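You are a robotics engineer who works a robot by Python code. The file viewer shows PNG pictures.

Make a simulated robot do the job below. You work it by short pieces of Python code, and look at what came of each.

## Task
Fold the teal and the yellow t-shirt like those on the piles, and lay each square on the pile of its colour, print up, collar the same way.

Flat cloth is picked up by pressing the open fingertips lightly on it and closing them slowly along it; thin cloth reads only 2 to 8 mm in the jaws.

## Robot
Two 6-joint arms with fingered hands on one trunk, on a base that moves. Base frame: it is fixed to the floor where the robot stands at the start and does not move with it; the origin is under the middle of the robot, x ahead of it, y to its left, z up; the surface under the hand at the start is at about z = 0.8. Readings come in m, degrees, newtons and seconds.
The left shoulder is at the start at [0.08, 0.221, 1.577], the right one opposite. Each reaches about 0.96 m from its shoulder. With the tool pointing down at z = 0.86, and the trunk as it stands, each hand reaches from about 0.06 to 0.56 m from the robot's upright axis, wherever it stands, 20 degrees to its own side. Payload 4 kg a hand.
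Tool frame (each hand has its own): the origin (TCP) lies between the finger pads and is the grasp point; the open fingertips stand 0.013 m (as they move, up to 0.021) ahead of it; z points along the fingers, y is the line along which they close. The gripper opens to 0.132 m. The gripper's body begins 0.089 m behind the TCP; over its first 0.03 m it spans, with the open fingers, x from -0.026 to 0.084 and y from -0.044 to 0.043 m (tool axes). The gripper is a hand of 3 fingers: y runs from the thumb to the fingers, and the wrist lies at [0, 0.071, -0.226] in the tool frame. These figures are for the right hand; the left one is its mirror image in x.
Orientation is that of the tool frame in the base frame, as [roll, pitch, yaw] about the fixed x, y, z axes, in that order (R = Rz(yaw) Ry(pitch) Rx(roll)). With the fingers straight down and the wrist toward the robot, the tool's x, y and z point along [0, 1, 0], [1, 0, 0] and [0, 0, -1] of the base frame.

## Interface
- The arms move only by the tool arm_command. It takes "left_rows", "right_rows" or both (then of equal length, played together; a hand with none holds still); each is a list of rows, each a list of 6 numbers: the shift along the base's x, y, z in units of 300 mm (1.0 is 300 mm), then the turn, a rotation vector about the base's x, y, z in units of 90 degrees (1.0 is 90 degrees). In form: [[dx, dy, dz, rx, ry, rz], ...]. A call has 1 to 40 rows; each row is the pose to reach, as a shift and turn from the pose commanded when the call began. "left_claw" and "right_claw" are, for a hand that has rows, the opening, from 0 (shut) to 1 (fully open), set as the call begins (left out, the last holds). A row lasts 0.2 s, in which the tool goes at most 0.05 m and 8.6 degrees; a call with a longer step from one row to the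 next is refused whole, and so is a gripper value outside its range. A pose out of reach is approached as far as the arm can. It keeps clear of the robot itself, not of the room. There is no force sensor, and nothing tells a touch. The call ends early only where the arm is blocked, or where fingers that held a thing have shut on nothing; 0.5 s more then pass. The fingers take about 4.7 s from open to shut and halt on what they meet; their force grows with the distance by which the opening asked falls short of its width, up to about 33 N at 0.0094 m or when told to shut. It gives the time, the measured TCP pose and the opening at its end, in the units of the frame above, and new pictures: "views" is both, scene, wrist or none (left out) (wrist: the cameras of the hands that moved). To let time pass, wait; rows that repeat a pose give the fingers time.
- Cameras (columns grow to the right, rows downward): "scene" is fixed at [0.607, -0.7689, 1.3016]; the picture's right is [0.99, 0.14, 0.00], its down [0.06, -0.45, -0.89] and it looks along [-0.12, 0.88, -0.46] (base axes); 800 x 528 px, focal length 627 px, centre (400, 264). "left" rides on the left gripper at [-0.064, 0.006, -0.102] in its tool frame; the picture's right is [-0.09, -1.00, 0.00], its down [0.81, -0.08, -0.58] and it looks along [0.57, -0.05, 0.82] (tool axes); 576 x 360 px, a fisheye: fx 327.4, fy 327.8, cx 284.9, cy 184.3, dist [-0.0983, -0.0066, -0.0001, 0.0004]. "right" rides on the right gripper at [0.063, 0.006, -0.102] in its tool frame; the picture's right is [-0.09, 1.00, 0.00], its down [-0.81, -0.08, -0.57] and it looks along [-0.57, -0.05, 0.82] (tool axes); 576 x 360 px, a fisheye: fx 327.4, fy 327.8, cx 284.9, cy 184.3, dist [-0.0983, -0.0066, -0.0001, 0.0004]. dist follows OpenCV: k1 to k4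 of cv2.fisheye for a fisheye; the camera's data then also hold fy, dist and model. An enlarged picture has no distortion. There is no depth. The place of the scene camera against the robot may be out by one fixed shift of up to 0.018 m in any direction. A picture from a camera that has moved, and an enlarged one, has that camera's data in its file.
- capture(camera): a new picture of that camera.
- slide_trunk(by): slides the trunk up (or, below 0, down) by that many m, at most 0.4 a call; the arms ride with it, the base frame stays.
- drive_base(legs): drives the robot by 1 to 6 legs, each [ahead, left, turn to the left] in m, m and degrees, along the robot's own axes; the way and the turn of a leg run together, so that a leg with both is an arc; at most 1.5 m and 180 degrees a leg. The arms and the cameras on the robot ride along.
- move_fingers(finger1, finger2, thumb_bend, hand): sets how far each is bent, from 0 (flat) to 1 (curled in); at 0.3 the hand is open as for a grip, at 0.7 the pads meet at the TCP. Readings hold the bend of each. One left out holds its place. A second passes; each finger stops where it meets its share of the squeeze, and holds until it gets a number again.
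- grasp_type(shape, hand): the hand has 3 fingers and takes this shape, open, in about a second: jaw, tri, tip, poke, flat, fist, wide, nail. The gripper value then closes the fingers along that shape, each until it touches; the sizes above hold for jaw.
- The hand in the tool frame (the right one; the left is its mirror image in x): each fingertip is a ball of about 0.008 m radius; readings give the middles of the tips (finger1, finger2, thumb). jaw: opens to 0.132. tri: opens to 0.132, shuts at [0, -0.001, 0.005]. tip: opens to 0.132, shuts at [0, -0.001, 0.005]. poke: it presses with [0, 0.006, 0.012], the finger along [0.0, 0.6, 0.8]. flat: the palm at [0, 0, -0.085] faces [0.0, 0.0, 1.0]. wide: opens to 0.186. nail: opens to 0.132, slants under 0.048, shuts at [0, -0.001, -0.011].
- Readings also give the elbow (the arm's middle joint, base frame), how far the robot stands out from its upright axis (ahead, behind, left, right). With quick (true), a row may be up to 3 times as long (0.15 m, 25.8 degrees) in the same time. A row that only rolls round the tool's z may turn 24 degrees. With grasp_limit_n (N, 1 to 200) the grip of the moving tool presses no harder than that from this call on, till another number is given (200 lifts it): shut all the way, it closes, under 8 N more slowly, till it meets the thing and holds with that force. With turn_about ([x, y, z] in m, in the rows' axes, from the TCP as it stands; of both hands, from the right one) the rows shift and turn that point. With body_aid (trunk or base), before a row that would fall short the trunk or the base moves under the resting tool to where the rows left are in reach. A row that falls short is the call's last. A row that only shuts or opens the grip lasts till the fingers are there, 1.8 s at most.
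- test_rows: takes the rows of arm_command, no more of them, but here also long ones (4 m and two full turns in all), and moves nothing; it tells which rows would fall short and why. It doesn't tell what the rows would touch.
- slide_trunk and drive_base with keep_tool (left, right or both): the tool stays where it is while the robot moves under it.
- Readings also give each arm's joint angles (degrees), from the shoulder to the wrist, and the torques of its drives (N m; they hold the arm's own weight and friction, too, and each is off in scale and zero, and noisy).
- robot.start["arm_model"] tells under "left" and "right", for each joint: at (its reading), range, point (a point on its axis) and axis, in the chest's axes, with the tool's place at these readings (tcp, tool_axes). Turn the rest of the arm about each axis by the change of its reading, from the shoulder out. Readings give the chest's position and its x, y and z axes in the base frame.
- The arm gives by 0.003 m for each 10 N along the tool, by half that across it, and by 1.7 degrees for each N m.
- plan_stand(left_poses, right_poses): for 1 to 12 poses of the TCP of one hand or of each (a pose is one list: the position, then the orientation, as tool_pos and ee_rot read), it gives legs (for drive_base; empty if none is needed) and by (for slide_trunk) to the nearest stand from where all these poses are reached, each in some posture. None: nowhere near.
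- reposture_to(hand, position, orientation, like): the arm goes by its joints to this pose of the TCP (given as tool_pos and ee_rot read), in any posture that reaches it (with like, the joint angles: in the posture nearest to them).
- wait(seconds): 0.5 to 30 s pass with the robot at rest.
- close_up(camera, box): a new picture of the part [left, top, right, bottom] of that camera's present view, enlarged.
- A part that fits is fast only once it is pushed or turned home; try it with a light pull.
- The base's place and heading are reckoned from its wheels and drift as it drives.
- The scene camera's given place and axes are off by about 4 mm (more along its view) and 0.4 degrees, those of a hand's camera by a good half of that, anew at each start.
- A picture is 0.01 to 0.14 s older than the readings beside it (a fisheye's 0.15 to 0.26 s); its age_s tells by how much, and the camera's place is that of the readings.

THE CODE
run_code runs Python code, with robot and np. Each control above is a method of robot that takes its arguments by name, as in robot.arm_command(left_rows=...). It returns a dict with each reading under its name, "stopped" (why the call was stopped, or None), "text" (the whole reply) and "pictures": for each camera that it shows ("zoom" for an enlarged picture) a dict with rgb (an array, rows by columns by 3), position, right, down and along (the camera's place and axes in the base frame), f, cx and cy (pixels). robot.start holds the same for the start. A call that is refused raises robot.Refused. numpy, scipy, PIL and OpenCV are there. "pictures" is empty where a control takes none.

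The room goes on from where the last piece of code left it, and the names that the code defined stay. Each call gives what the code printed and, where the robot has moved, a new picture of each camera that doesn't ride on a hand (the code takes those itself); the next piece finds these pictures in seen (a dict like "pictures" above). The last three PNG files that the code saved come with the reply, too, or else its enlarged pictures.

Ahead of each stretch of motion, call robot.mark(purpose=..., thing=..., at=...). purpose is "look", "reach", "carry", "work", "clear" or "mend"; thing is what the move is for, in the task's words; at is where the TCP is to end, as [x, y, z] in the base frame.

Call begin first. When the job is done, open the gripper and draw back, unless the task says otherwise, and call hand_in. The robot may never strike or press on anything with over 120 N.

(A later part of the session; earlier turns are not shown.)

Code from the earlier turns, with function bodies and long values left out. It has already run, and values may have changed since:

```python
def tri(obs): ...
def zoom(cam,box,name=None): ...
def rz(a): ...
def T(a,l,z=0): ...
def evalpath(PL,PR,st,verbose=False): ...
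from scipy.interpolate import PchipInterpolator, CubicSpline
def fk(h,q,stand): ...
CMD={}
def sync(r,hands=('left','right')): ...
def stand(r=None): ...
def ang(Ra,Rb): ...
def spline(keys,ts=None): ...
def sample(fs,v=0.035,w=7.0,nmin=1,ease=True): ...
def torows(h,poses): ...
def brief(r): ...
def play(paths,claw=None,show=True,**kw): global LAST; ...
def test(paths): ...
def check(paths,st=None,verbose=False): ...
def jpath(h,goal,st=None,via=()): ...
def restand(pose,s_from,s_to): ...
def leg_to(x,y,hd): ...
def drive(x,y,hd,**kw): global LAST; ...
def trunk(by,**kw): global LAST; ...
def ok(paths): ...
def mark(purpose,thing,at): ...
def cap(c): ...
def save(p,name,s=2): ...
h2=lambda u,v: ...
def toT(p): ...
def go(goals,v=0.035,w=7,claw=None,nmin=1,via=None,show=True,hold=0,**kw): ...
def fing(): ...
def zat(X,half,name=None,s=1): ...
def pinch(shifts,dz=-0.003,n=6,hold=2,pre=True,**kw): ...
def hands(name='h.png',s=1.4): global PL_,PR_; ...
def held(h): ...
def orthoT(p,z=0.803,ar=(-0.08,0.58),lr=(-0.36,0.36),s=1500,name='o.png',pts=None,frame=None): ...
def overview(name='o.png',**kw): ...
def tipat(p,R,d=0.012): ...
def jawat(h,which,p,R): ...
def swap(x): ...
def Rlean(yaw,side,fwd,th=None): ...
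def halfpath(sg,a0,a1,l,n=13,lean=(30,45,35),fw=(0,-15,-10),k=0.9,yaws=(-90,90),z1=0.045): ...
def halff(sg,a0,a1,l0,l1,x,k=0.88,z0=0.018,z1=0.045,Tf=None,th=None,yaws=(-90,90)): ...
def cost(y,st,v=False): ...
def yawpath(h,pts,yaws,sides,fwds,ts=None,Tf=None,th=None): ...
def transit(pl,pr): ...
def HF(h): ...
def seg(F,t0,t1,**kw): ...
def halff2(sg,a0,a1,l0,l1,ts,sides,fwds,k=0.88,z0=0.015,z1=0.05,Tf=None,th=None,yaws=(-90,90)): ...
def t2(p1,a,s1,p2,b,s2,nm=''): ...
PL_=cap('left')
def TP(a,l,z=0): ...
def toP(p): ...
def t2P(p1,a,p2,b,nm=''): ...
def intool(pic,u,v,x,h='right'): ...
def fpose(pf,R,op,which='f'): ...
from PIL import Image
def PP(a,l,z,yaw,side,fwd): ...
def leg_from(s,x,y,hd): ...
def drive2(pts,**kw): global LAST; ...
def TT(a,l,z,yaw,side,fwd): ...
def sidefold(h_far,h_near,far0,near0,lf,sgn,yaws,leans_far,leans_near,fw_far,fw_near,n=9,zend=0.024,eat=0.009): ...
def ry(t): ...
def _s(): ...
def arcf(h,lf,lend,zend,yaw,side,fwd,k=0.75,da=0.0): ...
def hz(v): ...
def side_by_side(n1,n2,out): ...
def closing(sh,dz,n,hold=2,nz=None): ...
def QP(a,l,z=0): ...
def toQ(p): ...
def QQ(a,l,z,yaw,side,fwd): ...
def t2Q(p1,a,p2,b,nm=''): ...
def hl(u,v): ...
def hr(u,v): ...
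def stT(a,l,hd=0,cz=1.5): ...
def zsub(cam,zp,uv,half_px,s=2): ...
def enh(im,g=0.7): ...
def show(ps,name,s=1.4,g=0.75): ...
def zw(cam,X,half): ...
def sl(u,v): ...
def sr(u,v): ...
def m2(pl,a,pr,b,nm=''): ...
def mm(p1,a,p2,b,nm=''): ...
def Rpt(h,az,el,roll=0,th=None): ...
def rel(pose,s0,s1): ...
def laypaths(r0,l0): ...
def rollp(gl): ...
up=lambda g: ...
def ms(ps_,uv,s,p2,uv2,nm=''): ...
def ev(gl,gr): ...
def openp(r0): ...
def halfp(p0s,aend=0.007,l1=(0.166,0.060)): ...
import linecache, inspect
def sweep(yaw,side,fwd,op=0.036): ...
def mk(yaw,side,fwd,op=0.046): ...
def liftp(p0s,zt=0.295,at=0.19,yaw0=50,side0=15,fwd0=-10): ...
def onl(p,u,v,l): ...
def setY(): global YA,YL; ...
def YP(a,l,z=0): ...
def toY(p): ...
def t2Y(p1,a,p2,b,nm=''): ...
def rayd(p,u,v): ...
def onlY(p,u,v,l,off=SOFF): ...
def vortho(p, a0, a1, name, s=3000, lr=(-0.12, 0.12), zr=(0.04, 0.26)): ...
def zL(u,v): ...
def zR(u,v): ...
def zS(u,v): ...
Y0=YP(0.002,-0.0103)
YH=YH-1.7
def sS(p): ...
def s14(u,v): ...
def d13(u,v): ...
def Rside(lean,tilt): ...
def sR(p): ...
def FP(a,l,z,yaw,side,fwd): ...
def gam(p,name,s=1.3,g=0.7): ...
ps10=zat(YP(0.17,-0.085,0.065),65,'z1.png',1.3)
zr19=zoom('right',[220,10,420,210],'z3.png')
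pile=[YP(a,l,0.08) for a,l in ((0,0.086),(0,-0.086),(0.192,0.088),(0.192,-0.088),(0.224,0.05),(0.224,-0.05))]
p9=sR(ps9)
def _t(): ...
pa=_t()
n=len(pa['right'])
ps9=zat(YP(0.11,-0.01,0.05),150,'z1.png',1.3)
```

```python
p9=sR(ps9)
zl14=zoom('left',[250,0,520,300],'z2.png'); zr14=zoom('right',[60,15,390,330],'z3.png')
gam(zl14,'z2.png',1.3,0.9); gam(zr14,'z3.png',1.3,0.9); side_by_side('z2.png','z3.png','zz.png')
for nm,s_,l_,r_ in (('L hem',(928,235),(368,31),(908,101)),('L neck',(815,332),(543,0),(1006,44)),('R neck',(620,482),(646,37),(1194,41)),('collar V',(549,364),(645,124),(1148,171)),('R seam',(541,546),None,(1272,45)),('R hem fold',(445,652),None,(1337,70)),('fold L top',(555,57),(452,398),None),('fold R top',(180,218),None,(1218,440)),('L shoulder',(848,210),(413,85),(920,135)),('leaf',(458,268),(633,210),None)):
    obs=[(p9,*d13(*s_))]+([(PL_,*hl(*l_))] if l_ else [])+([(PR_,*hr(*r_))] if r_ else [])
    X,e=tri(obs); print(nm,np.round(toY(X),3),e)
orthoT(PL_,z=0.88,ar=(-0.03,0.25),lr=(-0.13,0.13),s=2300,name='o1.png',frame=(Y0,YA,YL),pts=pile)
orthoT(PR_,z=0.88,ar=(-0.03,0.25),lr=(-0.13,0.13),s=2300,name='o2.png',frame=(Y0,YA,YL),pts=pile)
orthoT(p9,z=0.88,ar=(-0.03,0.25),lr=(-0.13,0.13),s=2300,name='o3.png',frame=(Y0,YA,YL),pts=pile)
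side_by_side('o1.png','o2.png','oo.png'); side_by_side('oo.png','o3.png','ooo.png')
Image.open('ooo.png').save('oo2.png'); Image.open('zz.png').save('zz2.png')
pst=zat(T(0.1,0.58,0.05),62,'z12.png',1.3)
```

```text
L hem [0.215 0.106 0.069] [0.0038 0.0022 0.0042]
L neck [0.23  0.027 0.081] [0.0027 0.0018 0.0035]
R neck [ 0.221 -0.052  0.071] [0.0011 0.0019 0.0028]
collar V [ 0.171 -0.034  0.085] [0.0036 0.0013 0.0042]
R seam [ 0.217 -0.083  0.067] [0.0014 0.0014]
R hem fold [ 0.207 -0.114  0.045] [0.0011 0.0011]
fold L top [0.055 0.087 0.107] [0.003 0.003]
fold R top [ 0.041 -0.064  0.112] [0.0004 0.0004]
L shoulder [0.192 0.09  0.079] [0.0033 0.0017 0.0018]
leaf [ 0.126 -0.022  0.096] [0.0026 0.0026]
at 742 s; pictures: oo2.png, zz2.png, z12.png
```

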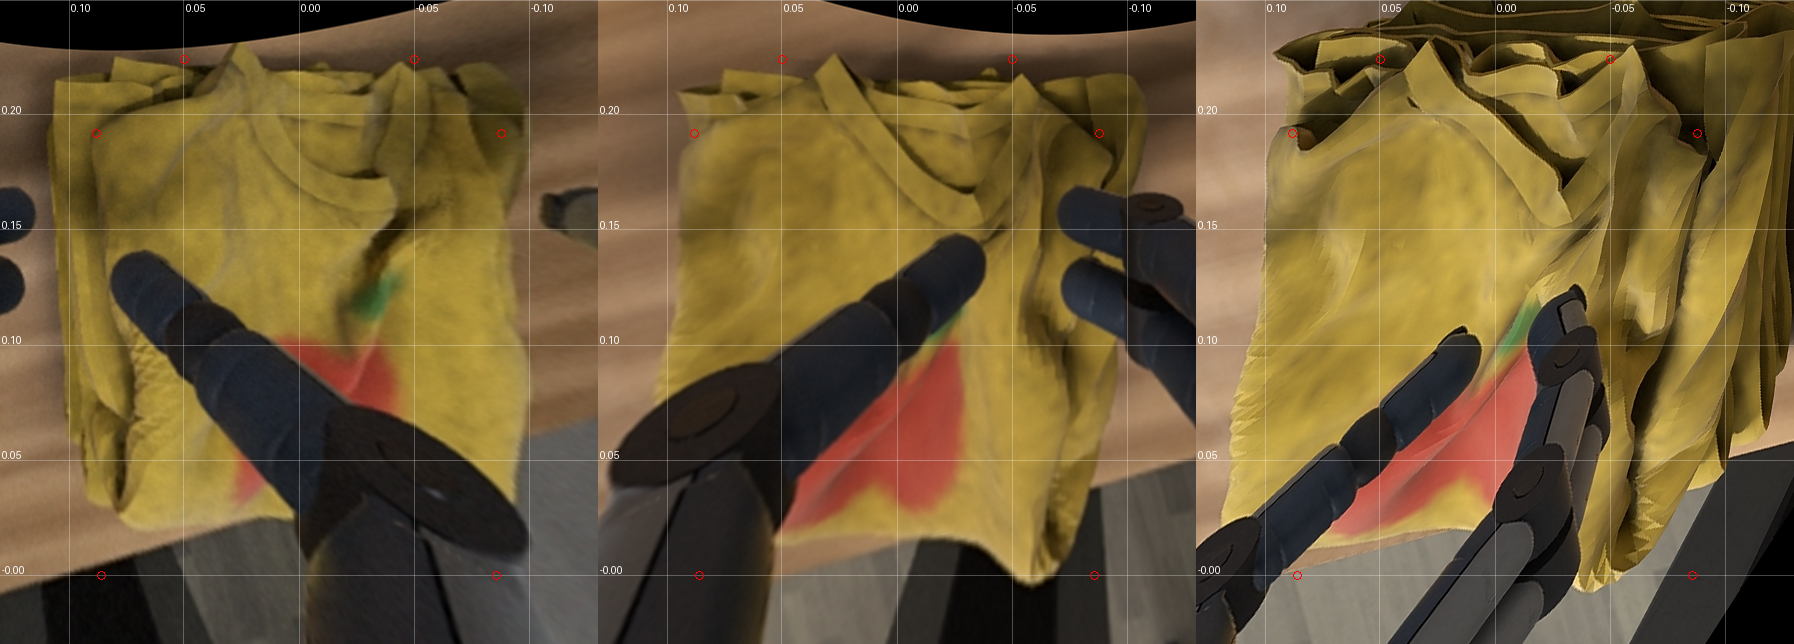

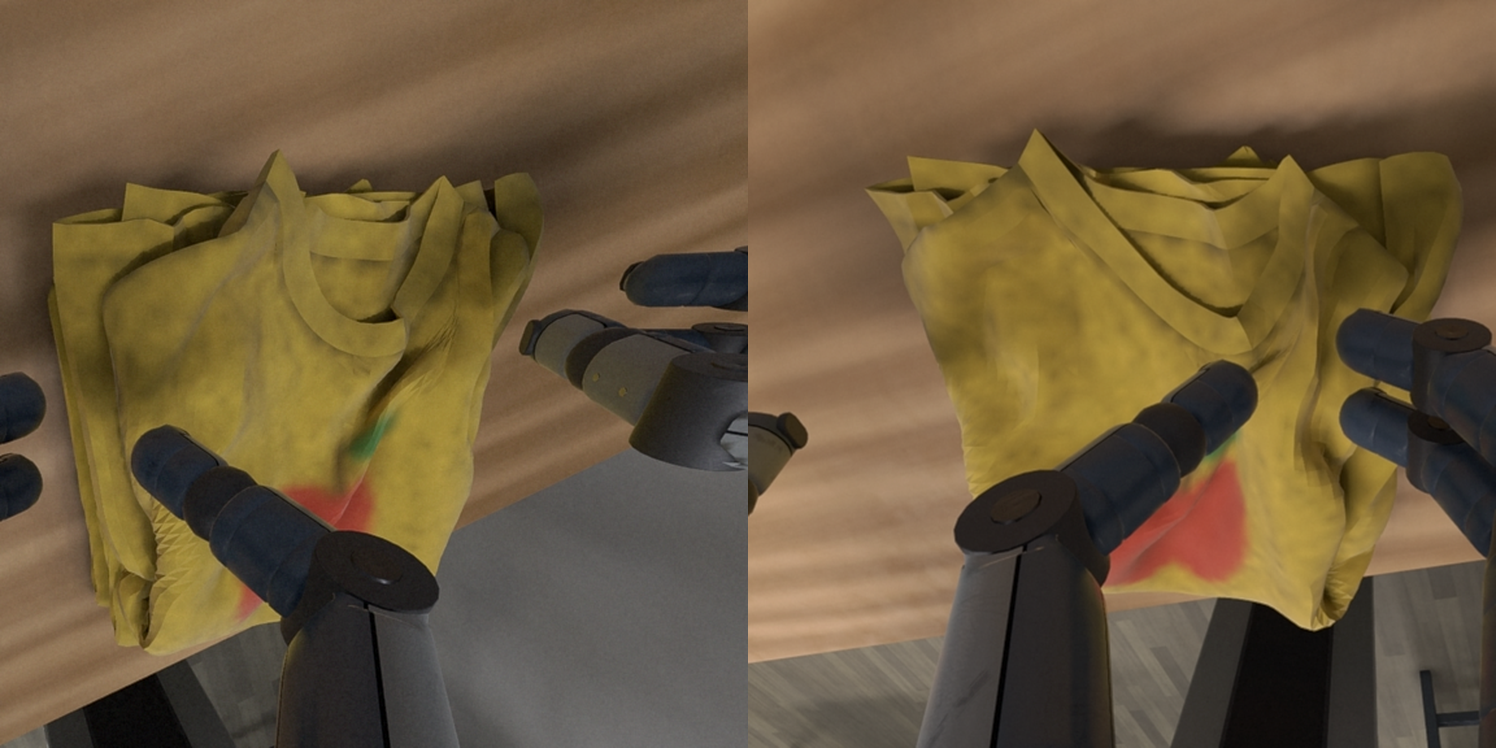

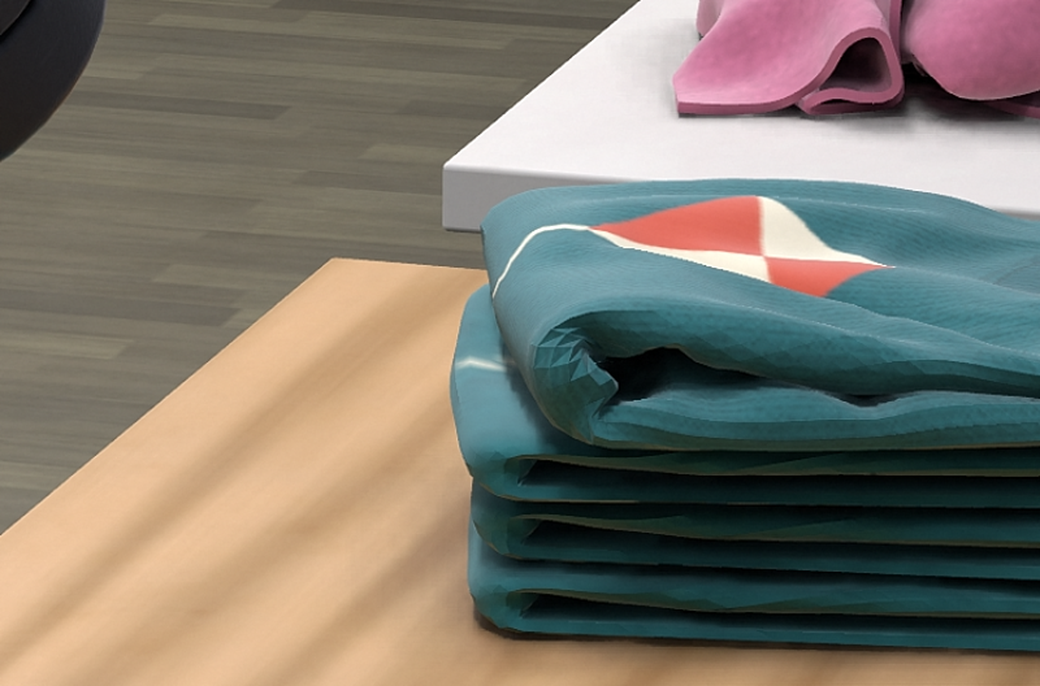

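```python
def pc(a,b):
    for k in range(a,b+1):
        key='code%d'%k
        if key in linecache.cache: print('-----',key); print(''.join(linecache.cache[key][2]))
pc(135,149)
```

```text
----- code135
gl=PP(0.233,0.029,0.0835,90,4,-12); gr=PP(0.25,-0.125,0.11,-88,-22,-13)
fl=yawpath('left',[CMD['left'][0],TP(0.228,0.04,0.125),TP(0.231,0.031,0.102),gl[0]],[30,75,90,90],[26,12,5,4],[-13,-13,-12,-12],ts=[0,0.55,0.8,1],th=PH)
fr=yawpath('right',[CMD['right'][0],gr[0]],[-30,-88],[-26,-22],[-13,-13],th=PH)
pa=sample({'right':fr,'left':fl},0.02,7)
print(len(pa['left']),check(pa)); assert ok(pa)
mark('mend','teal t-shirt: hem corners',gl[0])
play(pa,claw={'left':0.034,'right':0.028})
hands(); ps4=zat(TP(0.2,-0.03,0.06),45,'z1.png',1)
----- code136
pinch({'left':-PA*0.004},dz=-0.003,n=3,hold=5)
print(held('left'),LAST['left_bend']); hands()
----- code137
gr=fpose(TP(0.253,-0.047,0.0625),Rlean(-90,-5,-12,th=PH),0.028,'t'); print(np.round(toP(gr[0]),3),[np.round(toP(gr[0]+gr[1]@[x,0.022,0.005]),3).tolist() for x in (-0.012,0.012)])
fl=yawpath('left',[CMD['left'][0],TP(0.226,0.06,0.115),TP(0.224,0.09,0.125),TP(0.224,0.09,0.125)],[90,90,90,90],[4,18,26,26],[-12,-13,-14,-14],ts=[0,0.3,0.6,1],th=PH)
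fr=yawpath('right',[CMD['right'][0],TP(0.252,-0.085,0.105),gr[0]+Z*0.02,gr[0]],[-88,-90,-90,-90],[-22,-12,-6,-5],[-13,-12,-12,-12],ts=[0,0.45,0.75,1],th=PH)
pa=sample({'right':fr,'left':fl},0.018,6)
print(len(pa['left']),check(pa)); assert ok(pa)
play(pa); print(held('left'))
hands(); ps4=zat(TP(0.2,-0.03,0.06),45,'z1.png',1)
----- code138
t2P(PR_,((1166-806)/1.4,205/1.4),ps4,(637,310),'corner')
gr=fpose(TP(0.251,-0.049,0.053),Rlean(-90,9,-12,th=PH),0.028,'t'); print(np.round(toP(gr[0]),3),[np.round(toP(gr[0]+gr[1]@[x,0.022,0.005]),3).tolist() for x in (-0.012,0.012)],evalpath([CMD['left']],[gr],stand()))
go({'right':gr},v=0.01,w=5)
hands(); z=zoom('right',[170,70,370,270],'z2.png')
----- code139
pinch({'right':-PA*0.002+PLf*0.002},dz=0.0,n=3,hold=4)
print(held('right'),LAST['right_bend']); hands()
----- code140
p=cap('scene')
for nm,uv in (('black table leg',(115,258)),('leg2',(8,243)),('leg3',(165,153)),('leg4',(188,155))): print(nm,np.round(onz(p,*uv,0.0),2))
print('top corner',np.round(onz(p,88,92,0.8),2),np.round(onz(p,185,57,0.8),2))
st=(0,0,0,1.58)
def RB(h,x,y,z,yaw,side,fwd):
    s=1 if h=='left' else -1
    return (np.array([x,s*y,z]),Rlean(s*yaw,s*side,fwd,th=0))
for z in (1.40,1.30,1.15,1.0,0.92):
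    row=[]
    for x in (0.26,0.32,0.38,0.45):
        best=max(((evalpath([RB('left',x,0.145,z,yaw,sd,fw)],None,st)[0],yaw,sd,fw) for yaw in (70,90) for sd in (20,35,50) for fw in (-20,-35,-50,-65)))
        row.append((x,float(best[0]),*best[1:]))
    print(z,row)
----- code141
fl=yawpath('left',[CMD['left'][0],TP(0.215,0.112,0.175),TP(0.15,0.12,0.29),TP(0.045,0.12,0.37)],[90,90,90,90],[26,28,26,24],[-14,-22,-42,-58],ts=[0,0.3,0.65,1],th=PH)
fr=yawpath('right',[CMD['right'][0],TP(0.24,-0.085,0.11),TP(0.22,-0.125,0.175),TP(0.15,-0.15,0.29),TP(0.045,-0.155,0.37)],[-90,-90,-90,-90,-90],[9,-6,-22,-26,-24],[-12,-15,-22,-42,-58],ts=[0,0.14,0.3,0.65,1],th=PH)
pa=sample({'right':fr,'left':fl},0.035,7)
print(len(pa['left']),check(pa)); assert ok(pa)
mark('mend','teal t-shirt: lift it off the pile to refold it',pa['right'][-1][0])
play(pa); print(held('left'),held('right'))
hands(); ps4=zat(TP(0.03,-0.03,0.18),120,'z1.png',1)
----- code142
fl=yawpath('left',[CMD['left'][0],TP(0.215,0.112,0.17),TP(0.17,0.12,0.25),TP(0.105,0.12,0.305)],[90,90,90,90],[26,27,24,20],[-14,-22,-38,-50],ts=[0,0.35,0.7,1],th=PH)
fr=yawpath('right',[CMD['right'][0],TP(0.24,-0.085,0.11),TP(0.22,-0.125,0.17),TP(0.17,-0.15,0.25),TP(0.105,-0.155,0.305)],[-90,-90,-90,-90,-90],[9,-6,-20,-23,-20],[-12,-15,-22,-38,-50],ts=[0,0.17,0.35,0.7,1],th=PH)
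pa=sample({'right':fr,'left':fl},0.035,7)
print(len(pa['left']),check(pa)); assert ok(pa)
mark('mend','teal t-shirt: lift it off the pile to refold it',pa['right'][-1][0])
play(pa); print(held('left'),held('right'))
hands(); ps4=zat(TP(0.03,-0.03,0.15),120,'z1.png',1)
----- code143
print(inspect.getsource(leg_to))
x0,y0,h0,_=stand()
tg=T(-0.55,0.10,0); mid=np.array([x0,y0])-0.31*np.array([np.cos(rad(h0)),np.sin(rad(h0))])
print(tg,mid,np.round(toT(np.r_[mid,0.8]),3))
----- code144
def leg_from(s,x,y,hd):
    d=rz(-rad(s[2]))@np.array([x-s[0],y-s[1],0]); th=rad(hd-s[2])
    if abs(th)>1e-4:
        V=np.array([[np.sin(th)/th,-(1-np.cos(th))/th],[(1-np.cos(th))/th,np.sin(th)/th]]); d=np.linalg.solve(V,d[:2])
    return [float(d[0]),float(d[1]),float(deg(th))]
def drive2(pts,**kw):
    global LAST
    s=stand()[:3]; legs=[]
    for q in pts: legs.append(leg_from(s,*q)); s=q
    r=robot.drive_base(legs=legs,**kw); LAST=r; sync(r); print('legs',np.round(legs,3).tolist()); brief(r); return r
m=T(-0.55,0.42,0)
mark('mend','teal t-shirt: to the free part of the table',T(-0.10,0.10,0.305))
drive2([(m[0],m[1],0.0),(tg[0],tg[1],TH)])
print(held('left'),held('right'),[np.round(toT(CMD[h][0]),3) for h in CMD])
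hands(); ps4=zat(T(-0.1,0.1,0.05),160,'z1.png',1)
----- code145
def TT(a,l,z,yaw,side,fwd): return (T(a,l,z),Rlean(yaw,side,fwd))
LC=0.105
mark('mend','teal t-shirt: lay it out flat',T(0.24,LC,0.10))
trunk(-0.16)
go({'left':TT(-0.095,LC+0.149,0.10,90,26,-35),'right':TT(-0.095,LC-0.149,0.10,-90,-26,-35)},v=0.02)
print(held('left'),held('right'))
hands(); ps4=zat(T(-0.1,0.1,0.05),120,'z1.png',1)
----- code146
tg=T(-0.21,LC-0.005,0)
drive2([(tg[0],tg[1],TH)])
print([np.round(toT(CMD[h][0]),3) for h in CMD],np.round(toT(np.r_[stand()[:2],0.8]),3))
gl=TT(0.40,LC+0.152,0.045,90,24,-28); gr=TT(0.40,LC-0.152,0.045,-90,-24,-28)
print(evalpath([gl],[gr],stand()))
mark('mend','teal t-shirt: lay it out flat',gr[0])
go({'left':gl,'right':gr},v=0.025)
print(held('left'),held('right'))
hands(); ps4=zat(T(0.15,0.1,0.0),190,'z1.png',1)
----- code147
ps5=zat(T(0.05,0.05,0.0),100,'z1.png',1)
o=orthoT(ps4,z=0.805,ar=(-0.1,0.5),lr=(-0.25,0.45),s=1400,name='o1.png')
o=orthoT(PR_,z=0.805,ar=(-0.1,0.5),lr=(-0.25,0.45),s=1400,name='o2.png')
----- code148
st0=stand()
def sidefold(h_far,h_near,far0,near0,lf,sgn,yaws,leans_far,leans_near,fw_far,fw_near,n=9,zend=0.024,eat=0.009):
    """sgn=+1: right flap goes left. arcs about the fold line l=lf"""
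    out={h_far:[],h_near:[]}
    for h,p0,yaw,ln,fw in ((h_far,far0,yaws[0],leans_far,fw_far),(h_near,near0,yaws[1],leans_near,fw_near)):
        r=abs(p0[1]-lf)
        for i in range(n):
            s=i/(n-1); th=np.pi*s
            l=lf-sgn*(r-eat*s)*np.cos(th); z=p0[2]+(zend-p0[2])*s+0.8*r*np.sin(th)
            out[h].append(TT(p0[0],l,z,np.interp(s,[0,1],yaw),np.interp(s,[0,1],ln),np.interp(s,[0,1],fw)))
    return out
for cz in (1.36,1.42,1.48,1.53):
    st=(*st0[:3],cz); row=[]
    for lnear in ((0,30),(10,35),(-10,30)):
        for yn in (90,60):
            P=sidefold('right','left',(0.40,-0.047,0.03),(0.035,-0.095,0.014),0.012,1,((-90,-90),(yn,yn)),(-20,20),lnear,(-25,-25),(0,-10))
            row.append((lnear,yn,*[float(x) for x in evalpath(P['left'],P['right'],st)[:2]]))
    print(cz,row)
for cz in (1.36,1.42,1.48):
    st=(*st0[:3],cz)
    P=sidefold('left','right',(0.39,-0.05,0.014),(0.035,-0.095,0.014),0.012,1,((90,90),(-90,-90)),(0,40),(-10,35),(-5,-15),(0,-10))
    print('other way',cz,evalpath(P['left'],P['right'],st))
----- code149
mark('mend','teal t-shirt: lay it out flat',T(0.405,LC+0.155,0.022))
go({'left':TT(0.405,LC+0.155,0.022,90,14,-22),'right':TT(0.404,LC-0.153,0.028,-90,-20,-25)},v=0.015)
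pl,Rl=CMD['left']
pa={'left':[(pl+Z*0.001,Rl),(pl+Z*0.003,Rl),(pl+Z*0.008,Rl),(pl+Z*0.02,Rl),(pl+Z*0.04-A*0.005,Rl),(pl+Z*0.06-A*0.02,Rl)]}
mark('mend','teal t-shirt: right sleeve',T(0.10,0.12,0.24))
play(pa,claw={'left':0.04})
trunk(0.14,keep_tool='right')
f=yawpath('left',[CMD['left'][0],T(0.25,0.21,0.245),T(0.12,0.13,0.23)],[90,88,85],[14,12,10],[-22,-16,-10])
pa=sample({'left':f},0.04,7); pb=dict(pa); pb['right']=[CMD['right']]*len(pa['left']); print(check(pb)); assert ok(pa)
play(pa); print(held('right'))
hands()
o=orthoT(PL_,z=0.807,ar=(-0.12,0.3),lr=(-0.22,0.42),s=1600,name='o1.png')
at 742 s; pictures: none, as the robot has not moved
```

```python
S=cap('scene')
Image.fromarray(S['rgb']).resize((1600,1056),Image.LANCZOS).save('s.png')
```

```text
at 742 s; pictures: s.png
```

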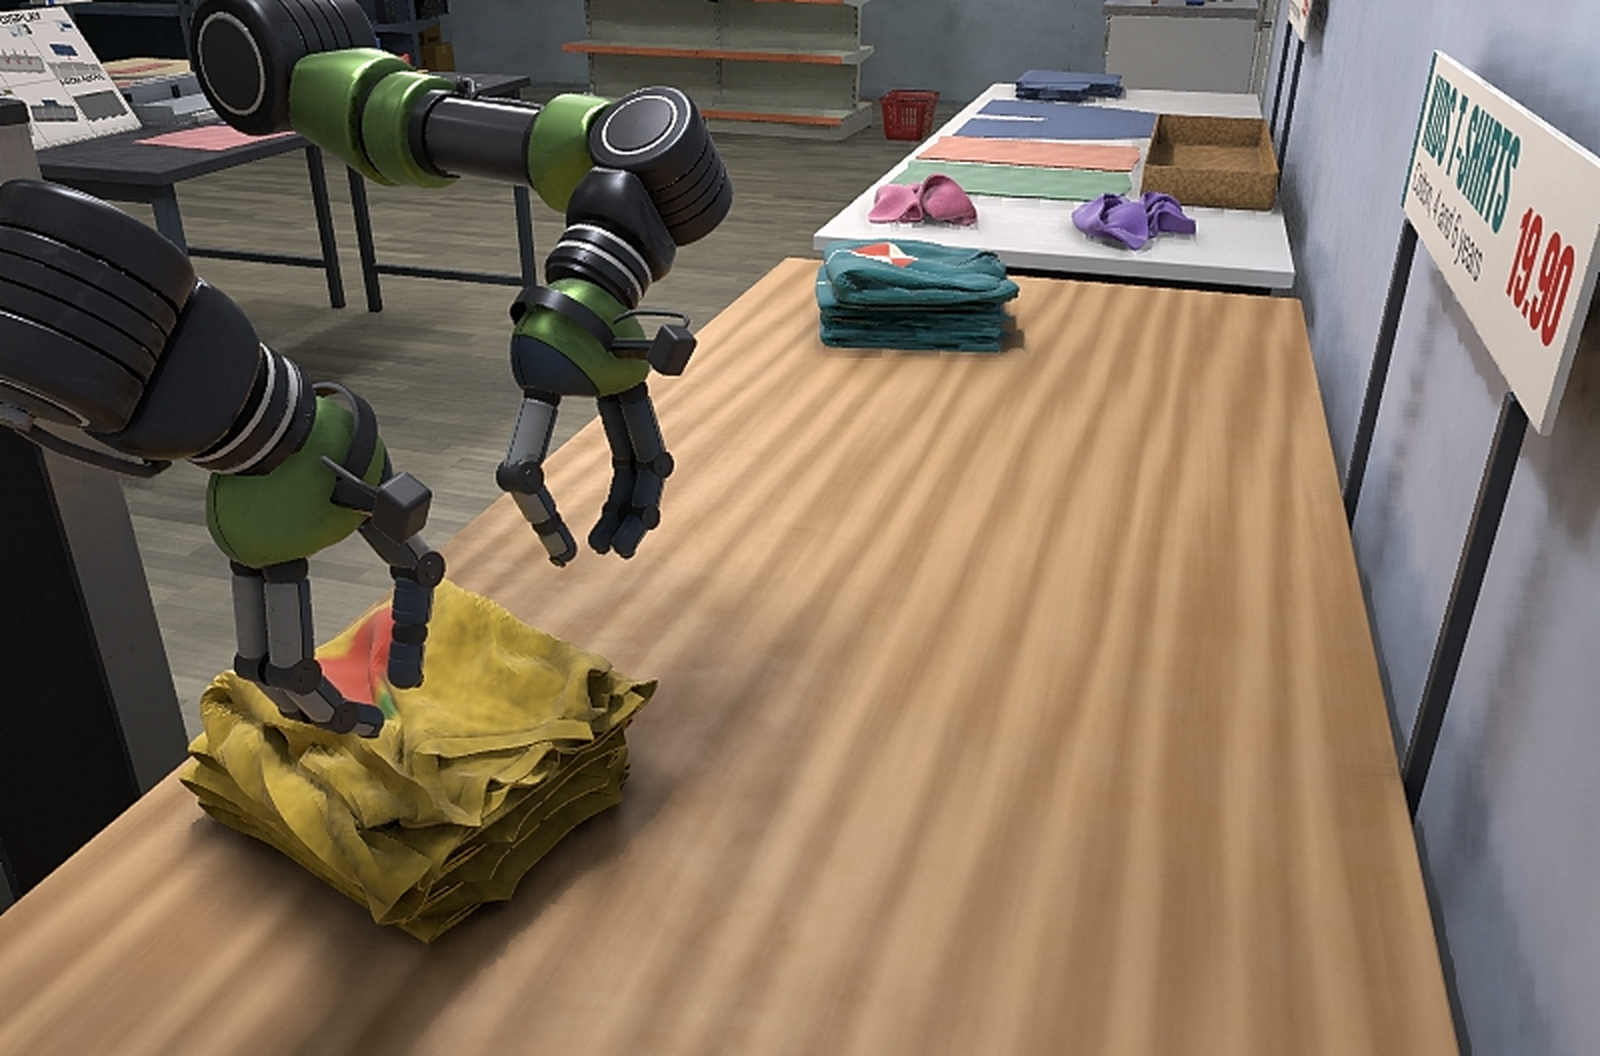

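```python
hands('h.png',1.6)
z=zat(YP(0.12,0,0.07),135,'z.png',2)
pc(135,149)
```

```text
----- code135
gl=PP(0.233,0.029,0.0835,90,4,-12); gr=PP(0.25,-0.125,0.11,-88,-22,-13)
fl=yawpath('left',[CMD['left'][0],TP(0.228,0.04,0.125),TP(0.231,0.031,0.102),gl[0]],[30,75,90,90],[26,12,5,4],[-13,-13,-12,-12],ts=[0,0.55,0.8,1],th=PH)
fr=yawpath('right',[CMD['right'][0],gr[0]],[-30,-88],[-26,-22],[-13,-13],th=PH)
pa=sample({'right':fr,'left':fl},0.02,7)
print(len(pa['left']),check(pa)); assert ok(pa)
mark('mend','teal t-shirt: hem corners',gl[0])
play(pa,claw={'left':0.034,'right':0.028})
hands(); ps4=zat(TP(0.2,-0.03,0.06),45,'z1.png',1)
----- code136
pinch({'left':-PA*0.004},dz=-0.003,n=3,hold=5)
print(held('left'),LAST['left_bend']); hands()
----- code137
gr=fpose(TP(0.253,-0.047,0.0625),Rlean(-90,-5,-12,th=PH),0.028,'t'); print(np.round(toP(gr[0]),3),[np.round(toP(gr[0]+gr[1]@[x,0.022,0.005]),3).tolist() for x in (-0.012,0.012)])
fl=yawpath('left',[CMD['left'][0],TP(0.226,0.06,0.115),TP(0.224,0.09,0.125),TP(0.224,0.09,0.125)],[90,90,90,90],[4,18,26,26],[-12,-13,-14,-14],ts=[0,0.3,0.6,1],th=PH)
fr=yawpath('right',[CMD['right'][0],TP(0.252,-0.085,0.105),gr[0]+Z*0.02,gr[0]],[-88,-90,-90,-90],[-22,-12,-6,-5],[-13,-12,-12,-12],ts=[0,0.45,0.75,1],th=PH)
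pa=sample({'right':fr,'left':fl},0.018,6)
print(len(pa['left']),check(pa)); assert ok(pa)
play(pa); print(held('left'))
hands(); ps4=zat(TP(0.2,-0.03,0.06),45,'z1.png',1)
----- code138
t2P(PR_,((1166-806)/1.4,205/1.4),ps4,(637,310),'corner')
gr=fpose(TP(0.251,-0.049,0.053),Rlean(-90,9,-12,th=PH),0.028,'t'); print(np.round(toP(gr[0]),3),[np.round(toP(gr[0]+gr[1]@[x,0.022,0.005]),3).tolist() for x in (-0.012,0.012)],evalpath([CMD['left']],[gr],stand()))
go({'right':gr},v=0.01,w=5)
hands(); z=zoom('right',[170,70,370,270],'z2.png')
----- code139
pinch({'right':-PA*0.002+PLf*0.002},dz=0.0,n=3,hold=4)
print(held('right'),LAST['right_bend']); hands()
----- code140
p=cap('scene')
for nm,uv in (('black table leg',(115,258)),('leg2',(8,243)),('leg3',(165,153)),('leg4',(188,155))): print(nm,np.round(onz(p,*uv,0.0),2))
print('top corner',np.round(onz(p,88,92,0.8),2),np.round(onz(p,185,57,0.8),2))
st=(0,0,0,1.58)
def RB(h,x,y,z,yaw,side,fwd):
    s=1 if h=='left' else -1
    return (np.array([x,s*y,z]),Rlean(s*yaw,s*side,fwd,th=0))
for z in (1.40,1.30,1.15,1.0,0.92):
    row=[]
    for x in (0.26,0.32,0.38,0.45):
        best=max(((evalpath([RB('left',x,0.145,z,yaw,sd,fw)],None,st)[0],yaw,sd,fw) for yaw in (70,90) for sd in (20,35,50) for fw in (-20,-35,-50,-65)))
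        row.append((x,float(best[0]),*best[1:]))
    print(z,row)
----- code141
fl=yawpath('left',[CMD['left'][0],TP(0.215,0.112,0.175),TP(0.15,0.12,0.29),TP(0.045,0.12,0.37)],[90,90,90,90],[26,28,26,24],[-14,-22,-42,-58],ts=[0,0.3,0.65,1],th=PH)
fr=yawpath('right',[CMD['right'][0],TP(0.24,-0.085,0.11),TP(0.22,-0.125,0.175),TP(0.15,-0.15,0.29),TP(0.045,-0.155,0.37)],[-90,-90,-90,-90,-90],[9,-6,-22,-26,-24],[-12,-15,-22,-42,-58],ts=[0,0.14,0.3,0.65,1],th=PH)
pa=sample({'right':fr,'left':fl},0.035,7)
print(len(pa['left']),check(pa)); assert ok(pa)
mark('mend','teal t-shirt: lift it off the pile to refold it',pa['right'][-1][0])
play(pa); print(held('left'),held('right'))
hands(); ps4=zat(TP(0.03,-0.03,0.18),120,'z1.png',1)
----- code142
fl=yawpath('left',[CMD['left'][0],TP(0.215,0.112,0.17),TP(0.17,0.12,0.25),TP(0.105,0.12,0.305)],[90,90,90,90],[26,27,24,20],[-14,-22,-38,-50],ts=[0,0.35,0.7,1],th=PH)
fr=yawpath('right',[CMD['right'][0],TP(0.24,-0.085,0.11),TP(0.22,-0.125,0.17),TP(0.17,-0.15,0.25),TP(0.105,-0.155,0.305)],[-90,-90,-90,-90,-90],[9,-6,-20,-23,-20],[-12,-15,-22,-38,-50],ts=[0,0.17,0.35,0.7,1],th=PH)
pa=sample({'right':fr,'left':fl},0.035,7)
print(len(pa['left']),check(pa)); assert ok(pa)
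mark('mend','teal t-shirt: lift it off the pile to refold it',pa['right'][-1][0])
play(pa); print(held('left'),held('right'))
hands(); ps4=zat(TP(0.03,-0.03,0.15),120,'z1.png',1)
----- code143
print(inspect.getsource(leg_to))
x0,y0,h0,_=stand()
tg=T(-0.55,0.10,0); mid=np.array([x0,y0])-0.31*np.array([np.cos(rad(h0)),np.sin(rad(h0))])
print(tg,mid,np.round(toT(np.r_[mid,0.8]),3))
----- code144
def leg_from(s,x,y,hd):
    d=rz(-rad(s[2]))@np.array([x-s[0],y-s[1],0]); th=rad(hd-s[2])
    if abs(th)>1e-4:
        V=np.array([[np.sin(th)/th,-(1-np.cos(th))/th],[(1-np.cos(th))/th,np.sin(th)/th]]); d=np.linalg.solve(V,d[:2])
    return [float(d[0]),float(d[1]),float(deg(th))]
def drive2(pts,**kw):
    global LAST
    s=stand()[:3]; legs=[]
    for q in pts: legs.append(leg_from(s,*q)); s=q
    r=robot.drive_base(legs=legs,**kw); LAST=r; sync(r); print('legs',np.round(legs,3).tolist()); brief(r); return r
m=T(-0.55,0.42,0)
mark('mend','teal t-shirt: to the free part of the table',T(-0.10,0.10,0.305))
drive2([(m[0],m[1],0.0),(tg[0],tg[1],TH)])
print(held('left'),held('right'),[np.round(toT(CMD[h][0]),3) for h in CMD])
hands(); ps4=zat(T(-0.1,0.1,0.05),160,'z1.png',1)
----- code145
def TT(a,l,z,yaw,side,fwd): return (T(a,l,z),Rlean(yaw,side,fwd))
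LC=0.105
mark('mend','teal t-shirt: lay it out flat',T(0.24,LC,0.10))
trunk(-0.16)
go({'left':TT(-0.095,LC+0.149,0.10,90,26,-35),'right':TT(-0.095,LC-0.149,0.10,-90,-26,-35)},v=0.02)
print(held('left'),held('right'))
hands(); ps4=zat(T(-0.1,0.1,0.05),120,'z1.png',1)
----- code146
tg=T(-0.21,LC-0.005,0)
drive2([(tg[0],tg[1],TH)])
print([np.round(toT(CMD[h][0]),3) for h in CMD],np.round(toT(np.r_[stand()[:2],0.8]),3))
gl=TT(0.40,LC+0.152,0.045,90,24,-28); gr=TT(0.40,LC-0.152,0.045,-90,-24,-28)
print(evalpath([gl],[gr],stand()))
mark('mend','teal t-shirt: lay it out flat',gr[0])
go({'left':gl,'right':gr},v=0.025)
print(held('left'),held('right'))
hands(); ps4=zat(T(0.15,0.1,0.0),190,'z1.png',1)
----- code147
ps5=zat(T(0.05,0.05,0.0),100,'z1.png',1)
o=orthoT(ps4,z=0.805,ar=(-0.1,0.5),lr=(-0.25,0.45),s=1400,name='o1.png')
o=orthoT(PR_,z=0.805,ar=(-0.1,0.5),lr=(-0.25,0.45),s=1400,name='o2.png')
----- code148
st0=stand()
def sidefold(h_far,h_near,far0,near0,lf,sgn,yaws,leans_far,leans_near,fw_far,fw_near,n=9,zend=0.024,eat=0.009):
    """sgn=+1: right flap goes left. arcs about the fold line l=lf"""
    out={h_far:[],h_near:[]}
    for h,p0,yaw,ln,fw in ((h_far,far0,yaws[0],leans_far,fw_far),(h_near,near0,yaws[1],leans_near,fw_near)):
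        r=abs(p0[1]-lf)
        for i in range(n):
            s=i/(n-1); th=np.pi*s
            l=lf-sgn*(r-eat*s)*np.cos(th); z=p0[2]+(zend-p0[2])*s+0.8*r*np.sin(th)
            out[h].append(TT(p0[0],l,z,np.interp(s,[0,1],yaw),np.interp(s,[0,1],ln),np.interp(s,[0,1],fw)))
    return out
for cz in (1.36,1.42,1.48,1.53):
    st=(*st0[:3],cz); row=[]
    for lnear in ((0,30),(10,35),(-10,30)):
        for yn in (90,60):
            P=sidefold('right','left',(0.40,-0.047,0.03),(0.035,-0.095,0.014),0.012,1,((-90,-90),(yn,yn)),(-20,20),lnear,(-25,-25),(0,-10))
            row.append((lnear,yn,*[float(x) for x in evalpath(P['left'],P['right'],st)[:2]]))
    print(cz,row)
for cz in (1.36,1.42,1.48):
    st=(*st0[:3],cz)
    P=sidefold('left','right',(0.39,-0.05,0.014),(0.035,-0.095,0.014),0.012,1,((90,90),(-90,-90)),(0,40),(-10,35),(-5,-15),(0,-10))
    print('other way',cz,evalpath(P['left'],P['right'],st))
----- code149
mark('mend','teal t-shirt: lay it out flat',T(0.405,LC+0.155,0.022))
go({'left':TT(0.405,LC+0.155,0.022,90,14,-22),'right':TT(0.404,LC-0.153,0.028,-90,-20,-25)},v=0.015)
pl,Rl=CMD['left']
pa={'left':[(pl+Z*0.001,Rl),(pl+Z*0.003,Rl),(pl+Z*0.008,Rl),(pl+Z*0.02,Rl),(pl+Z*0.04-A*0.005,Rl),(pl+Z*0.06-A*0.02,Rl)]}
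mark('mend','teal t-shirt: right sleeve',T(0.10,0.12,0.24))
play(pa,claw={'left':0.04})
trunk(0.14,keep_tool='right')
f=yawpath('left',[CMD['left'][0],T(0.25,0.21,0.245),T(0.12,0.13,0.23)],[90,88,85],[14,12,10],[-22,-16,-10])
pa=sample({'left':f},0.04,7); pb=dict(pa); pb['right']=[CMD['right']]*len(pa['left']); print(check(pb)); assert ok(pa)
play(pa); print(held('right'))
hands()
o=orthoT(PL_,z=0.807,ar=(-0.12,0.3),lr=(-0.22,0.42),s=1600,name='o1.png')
at 742 s; pictures: h.png, z.png
```

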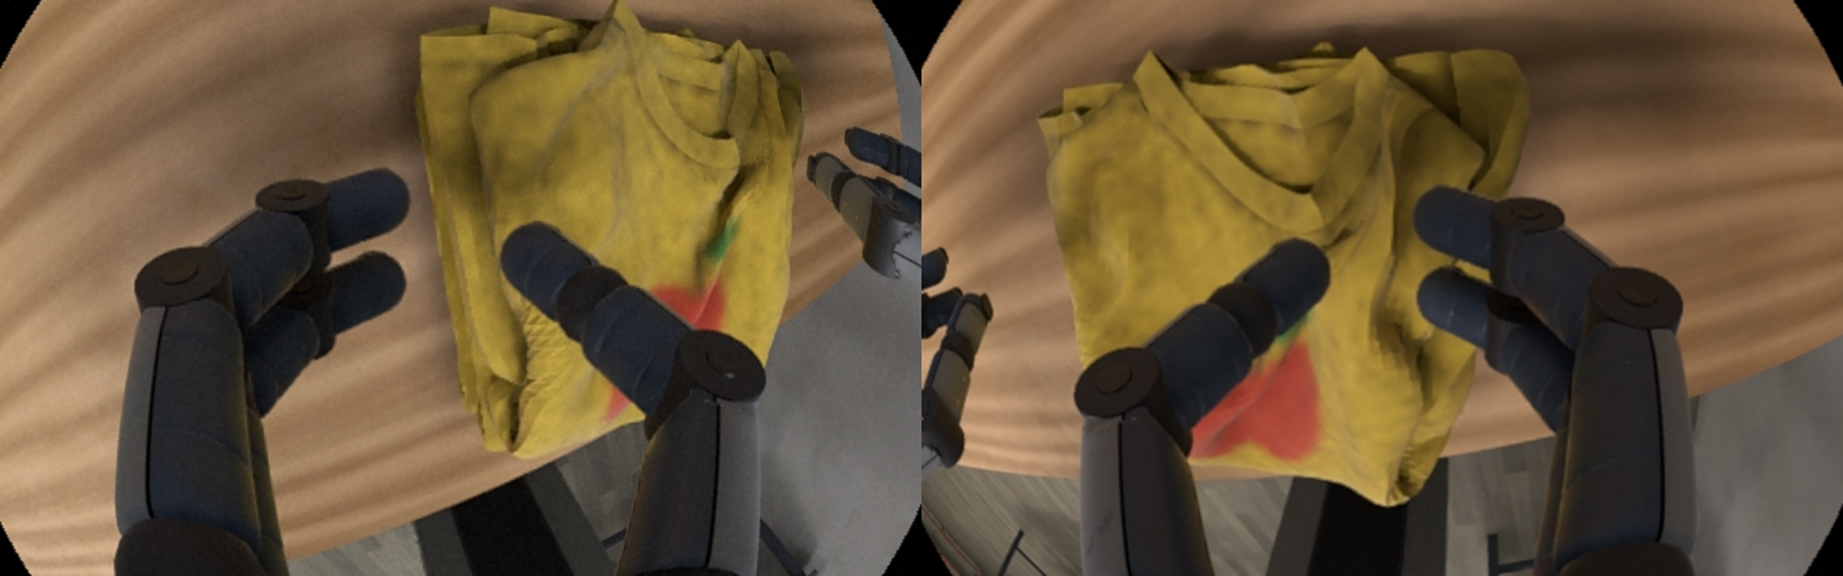

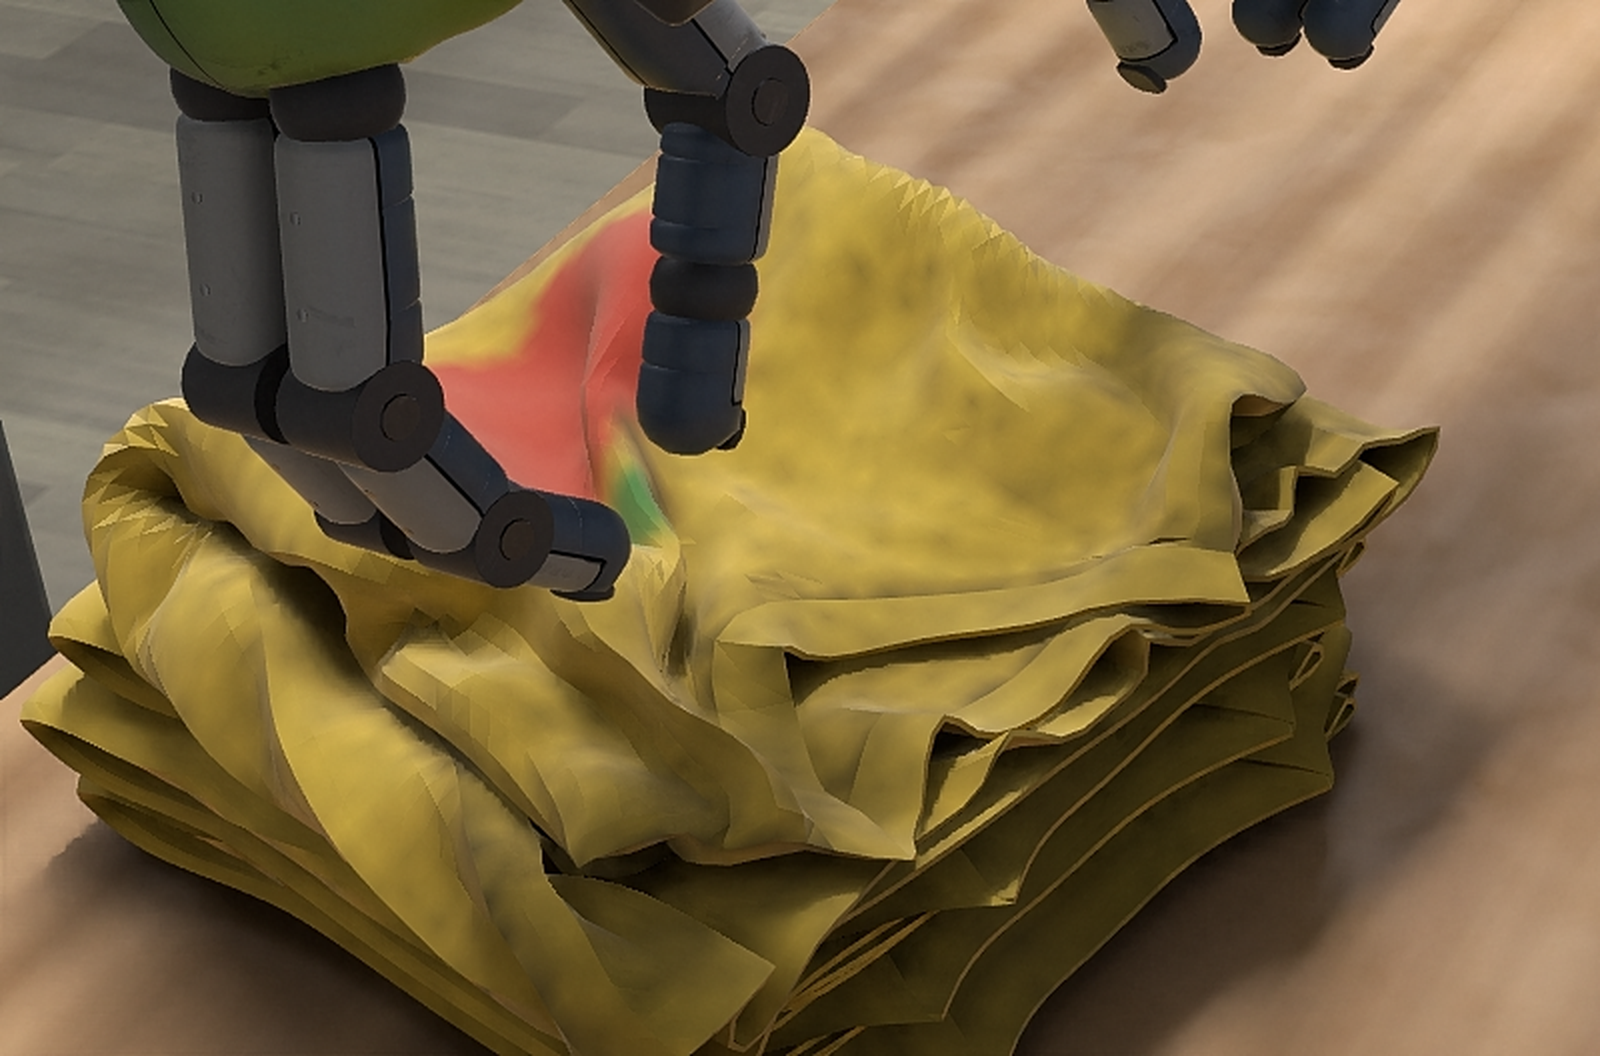

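```python
zlA=zw('left',YP(0.21,0.075,0.07),55); zrA=zw('right',YP(0.205,-0.085,0.065),55)
show([zlA,zrA],'a.png',1.5)
zsL=zat(YP(0.21,0.08,0.07),38); Image.fromarray(enh(zsL['rgb'],0.8)).resize((1400,924),Image.LANCZOS).save('b.png')
zsR=zat(YP(0.19,-0.085,0.06),55); Image.fromarray(enh(zsR['rgb'],0.8)).resize((1400,924),Image.LANCZOS).save('c.png')
print(zlA['rgb'].shape,zrA['rgb'].shape,zsL['rgb'].shape,toT(Y0),stand())
```

```text
(576, 576, 3) (576, 576, 3) (528, 800, 3) [ 0.02   -0.4241  0.    ] (-0.0894, -0.0007, -22.6, 1.57)
at 742 s; pictures: a.png, b.png, c.png
```

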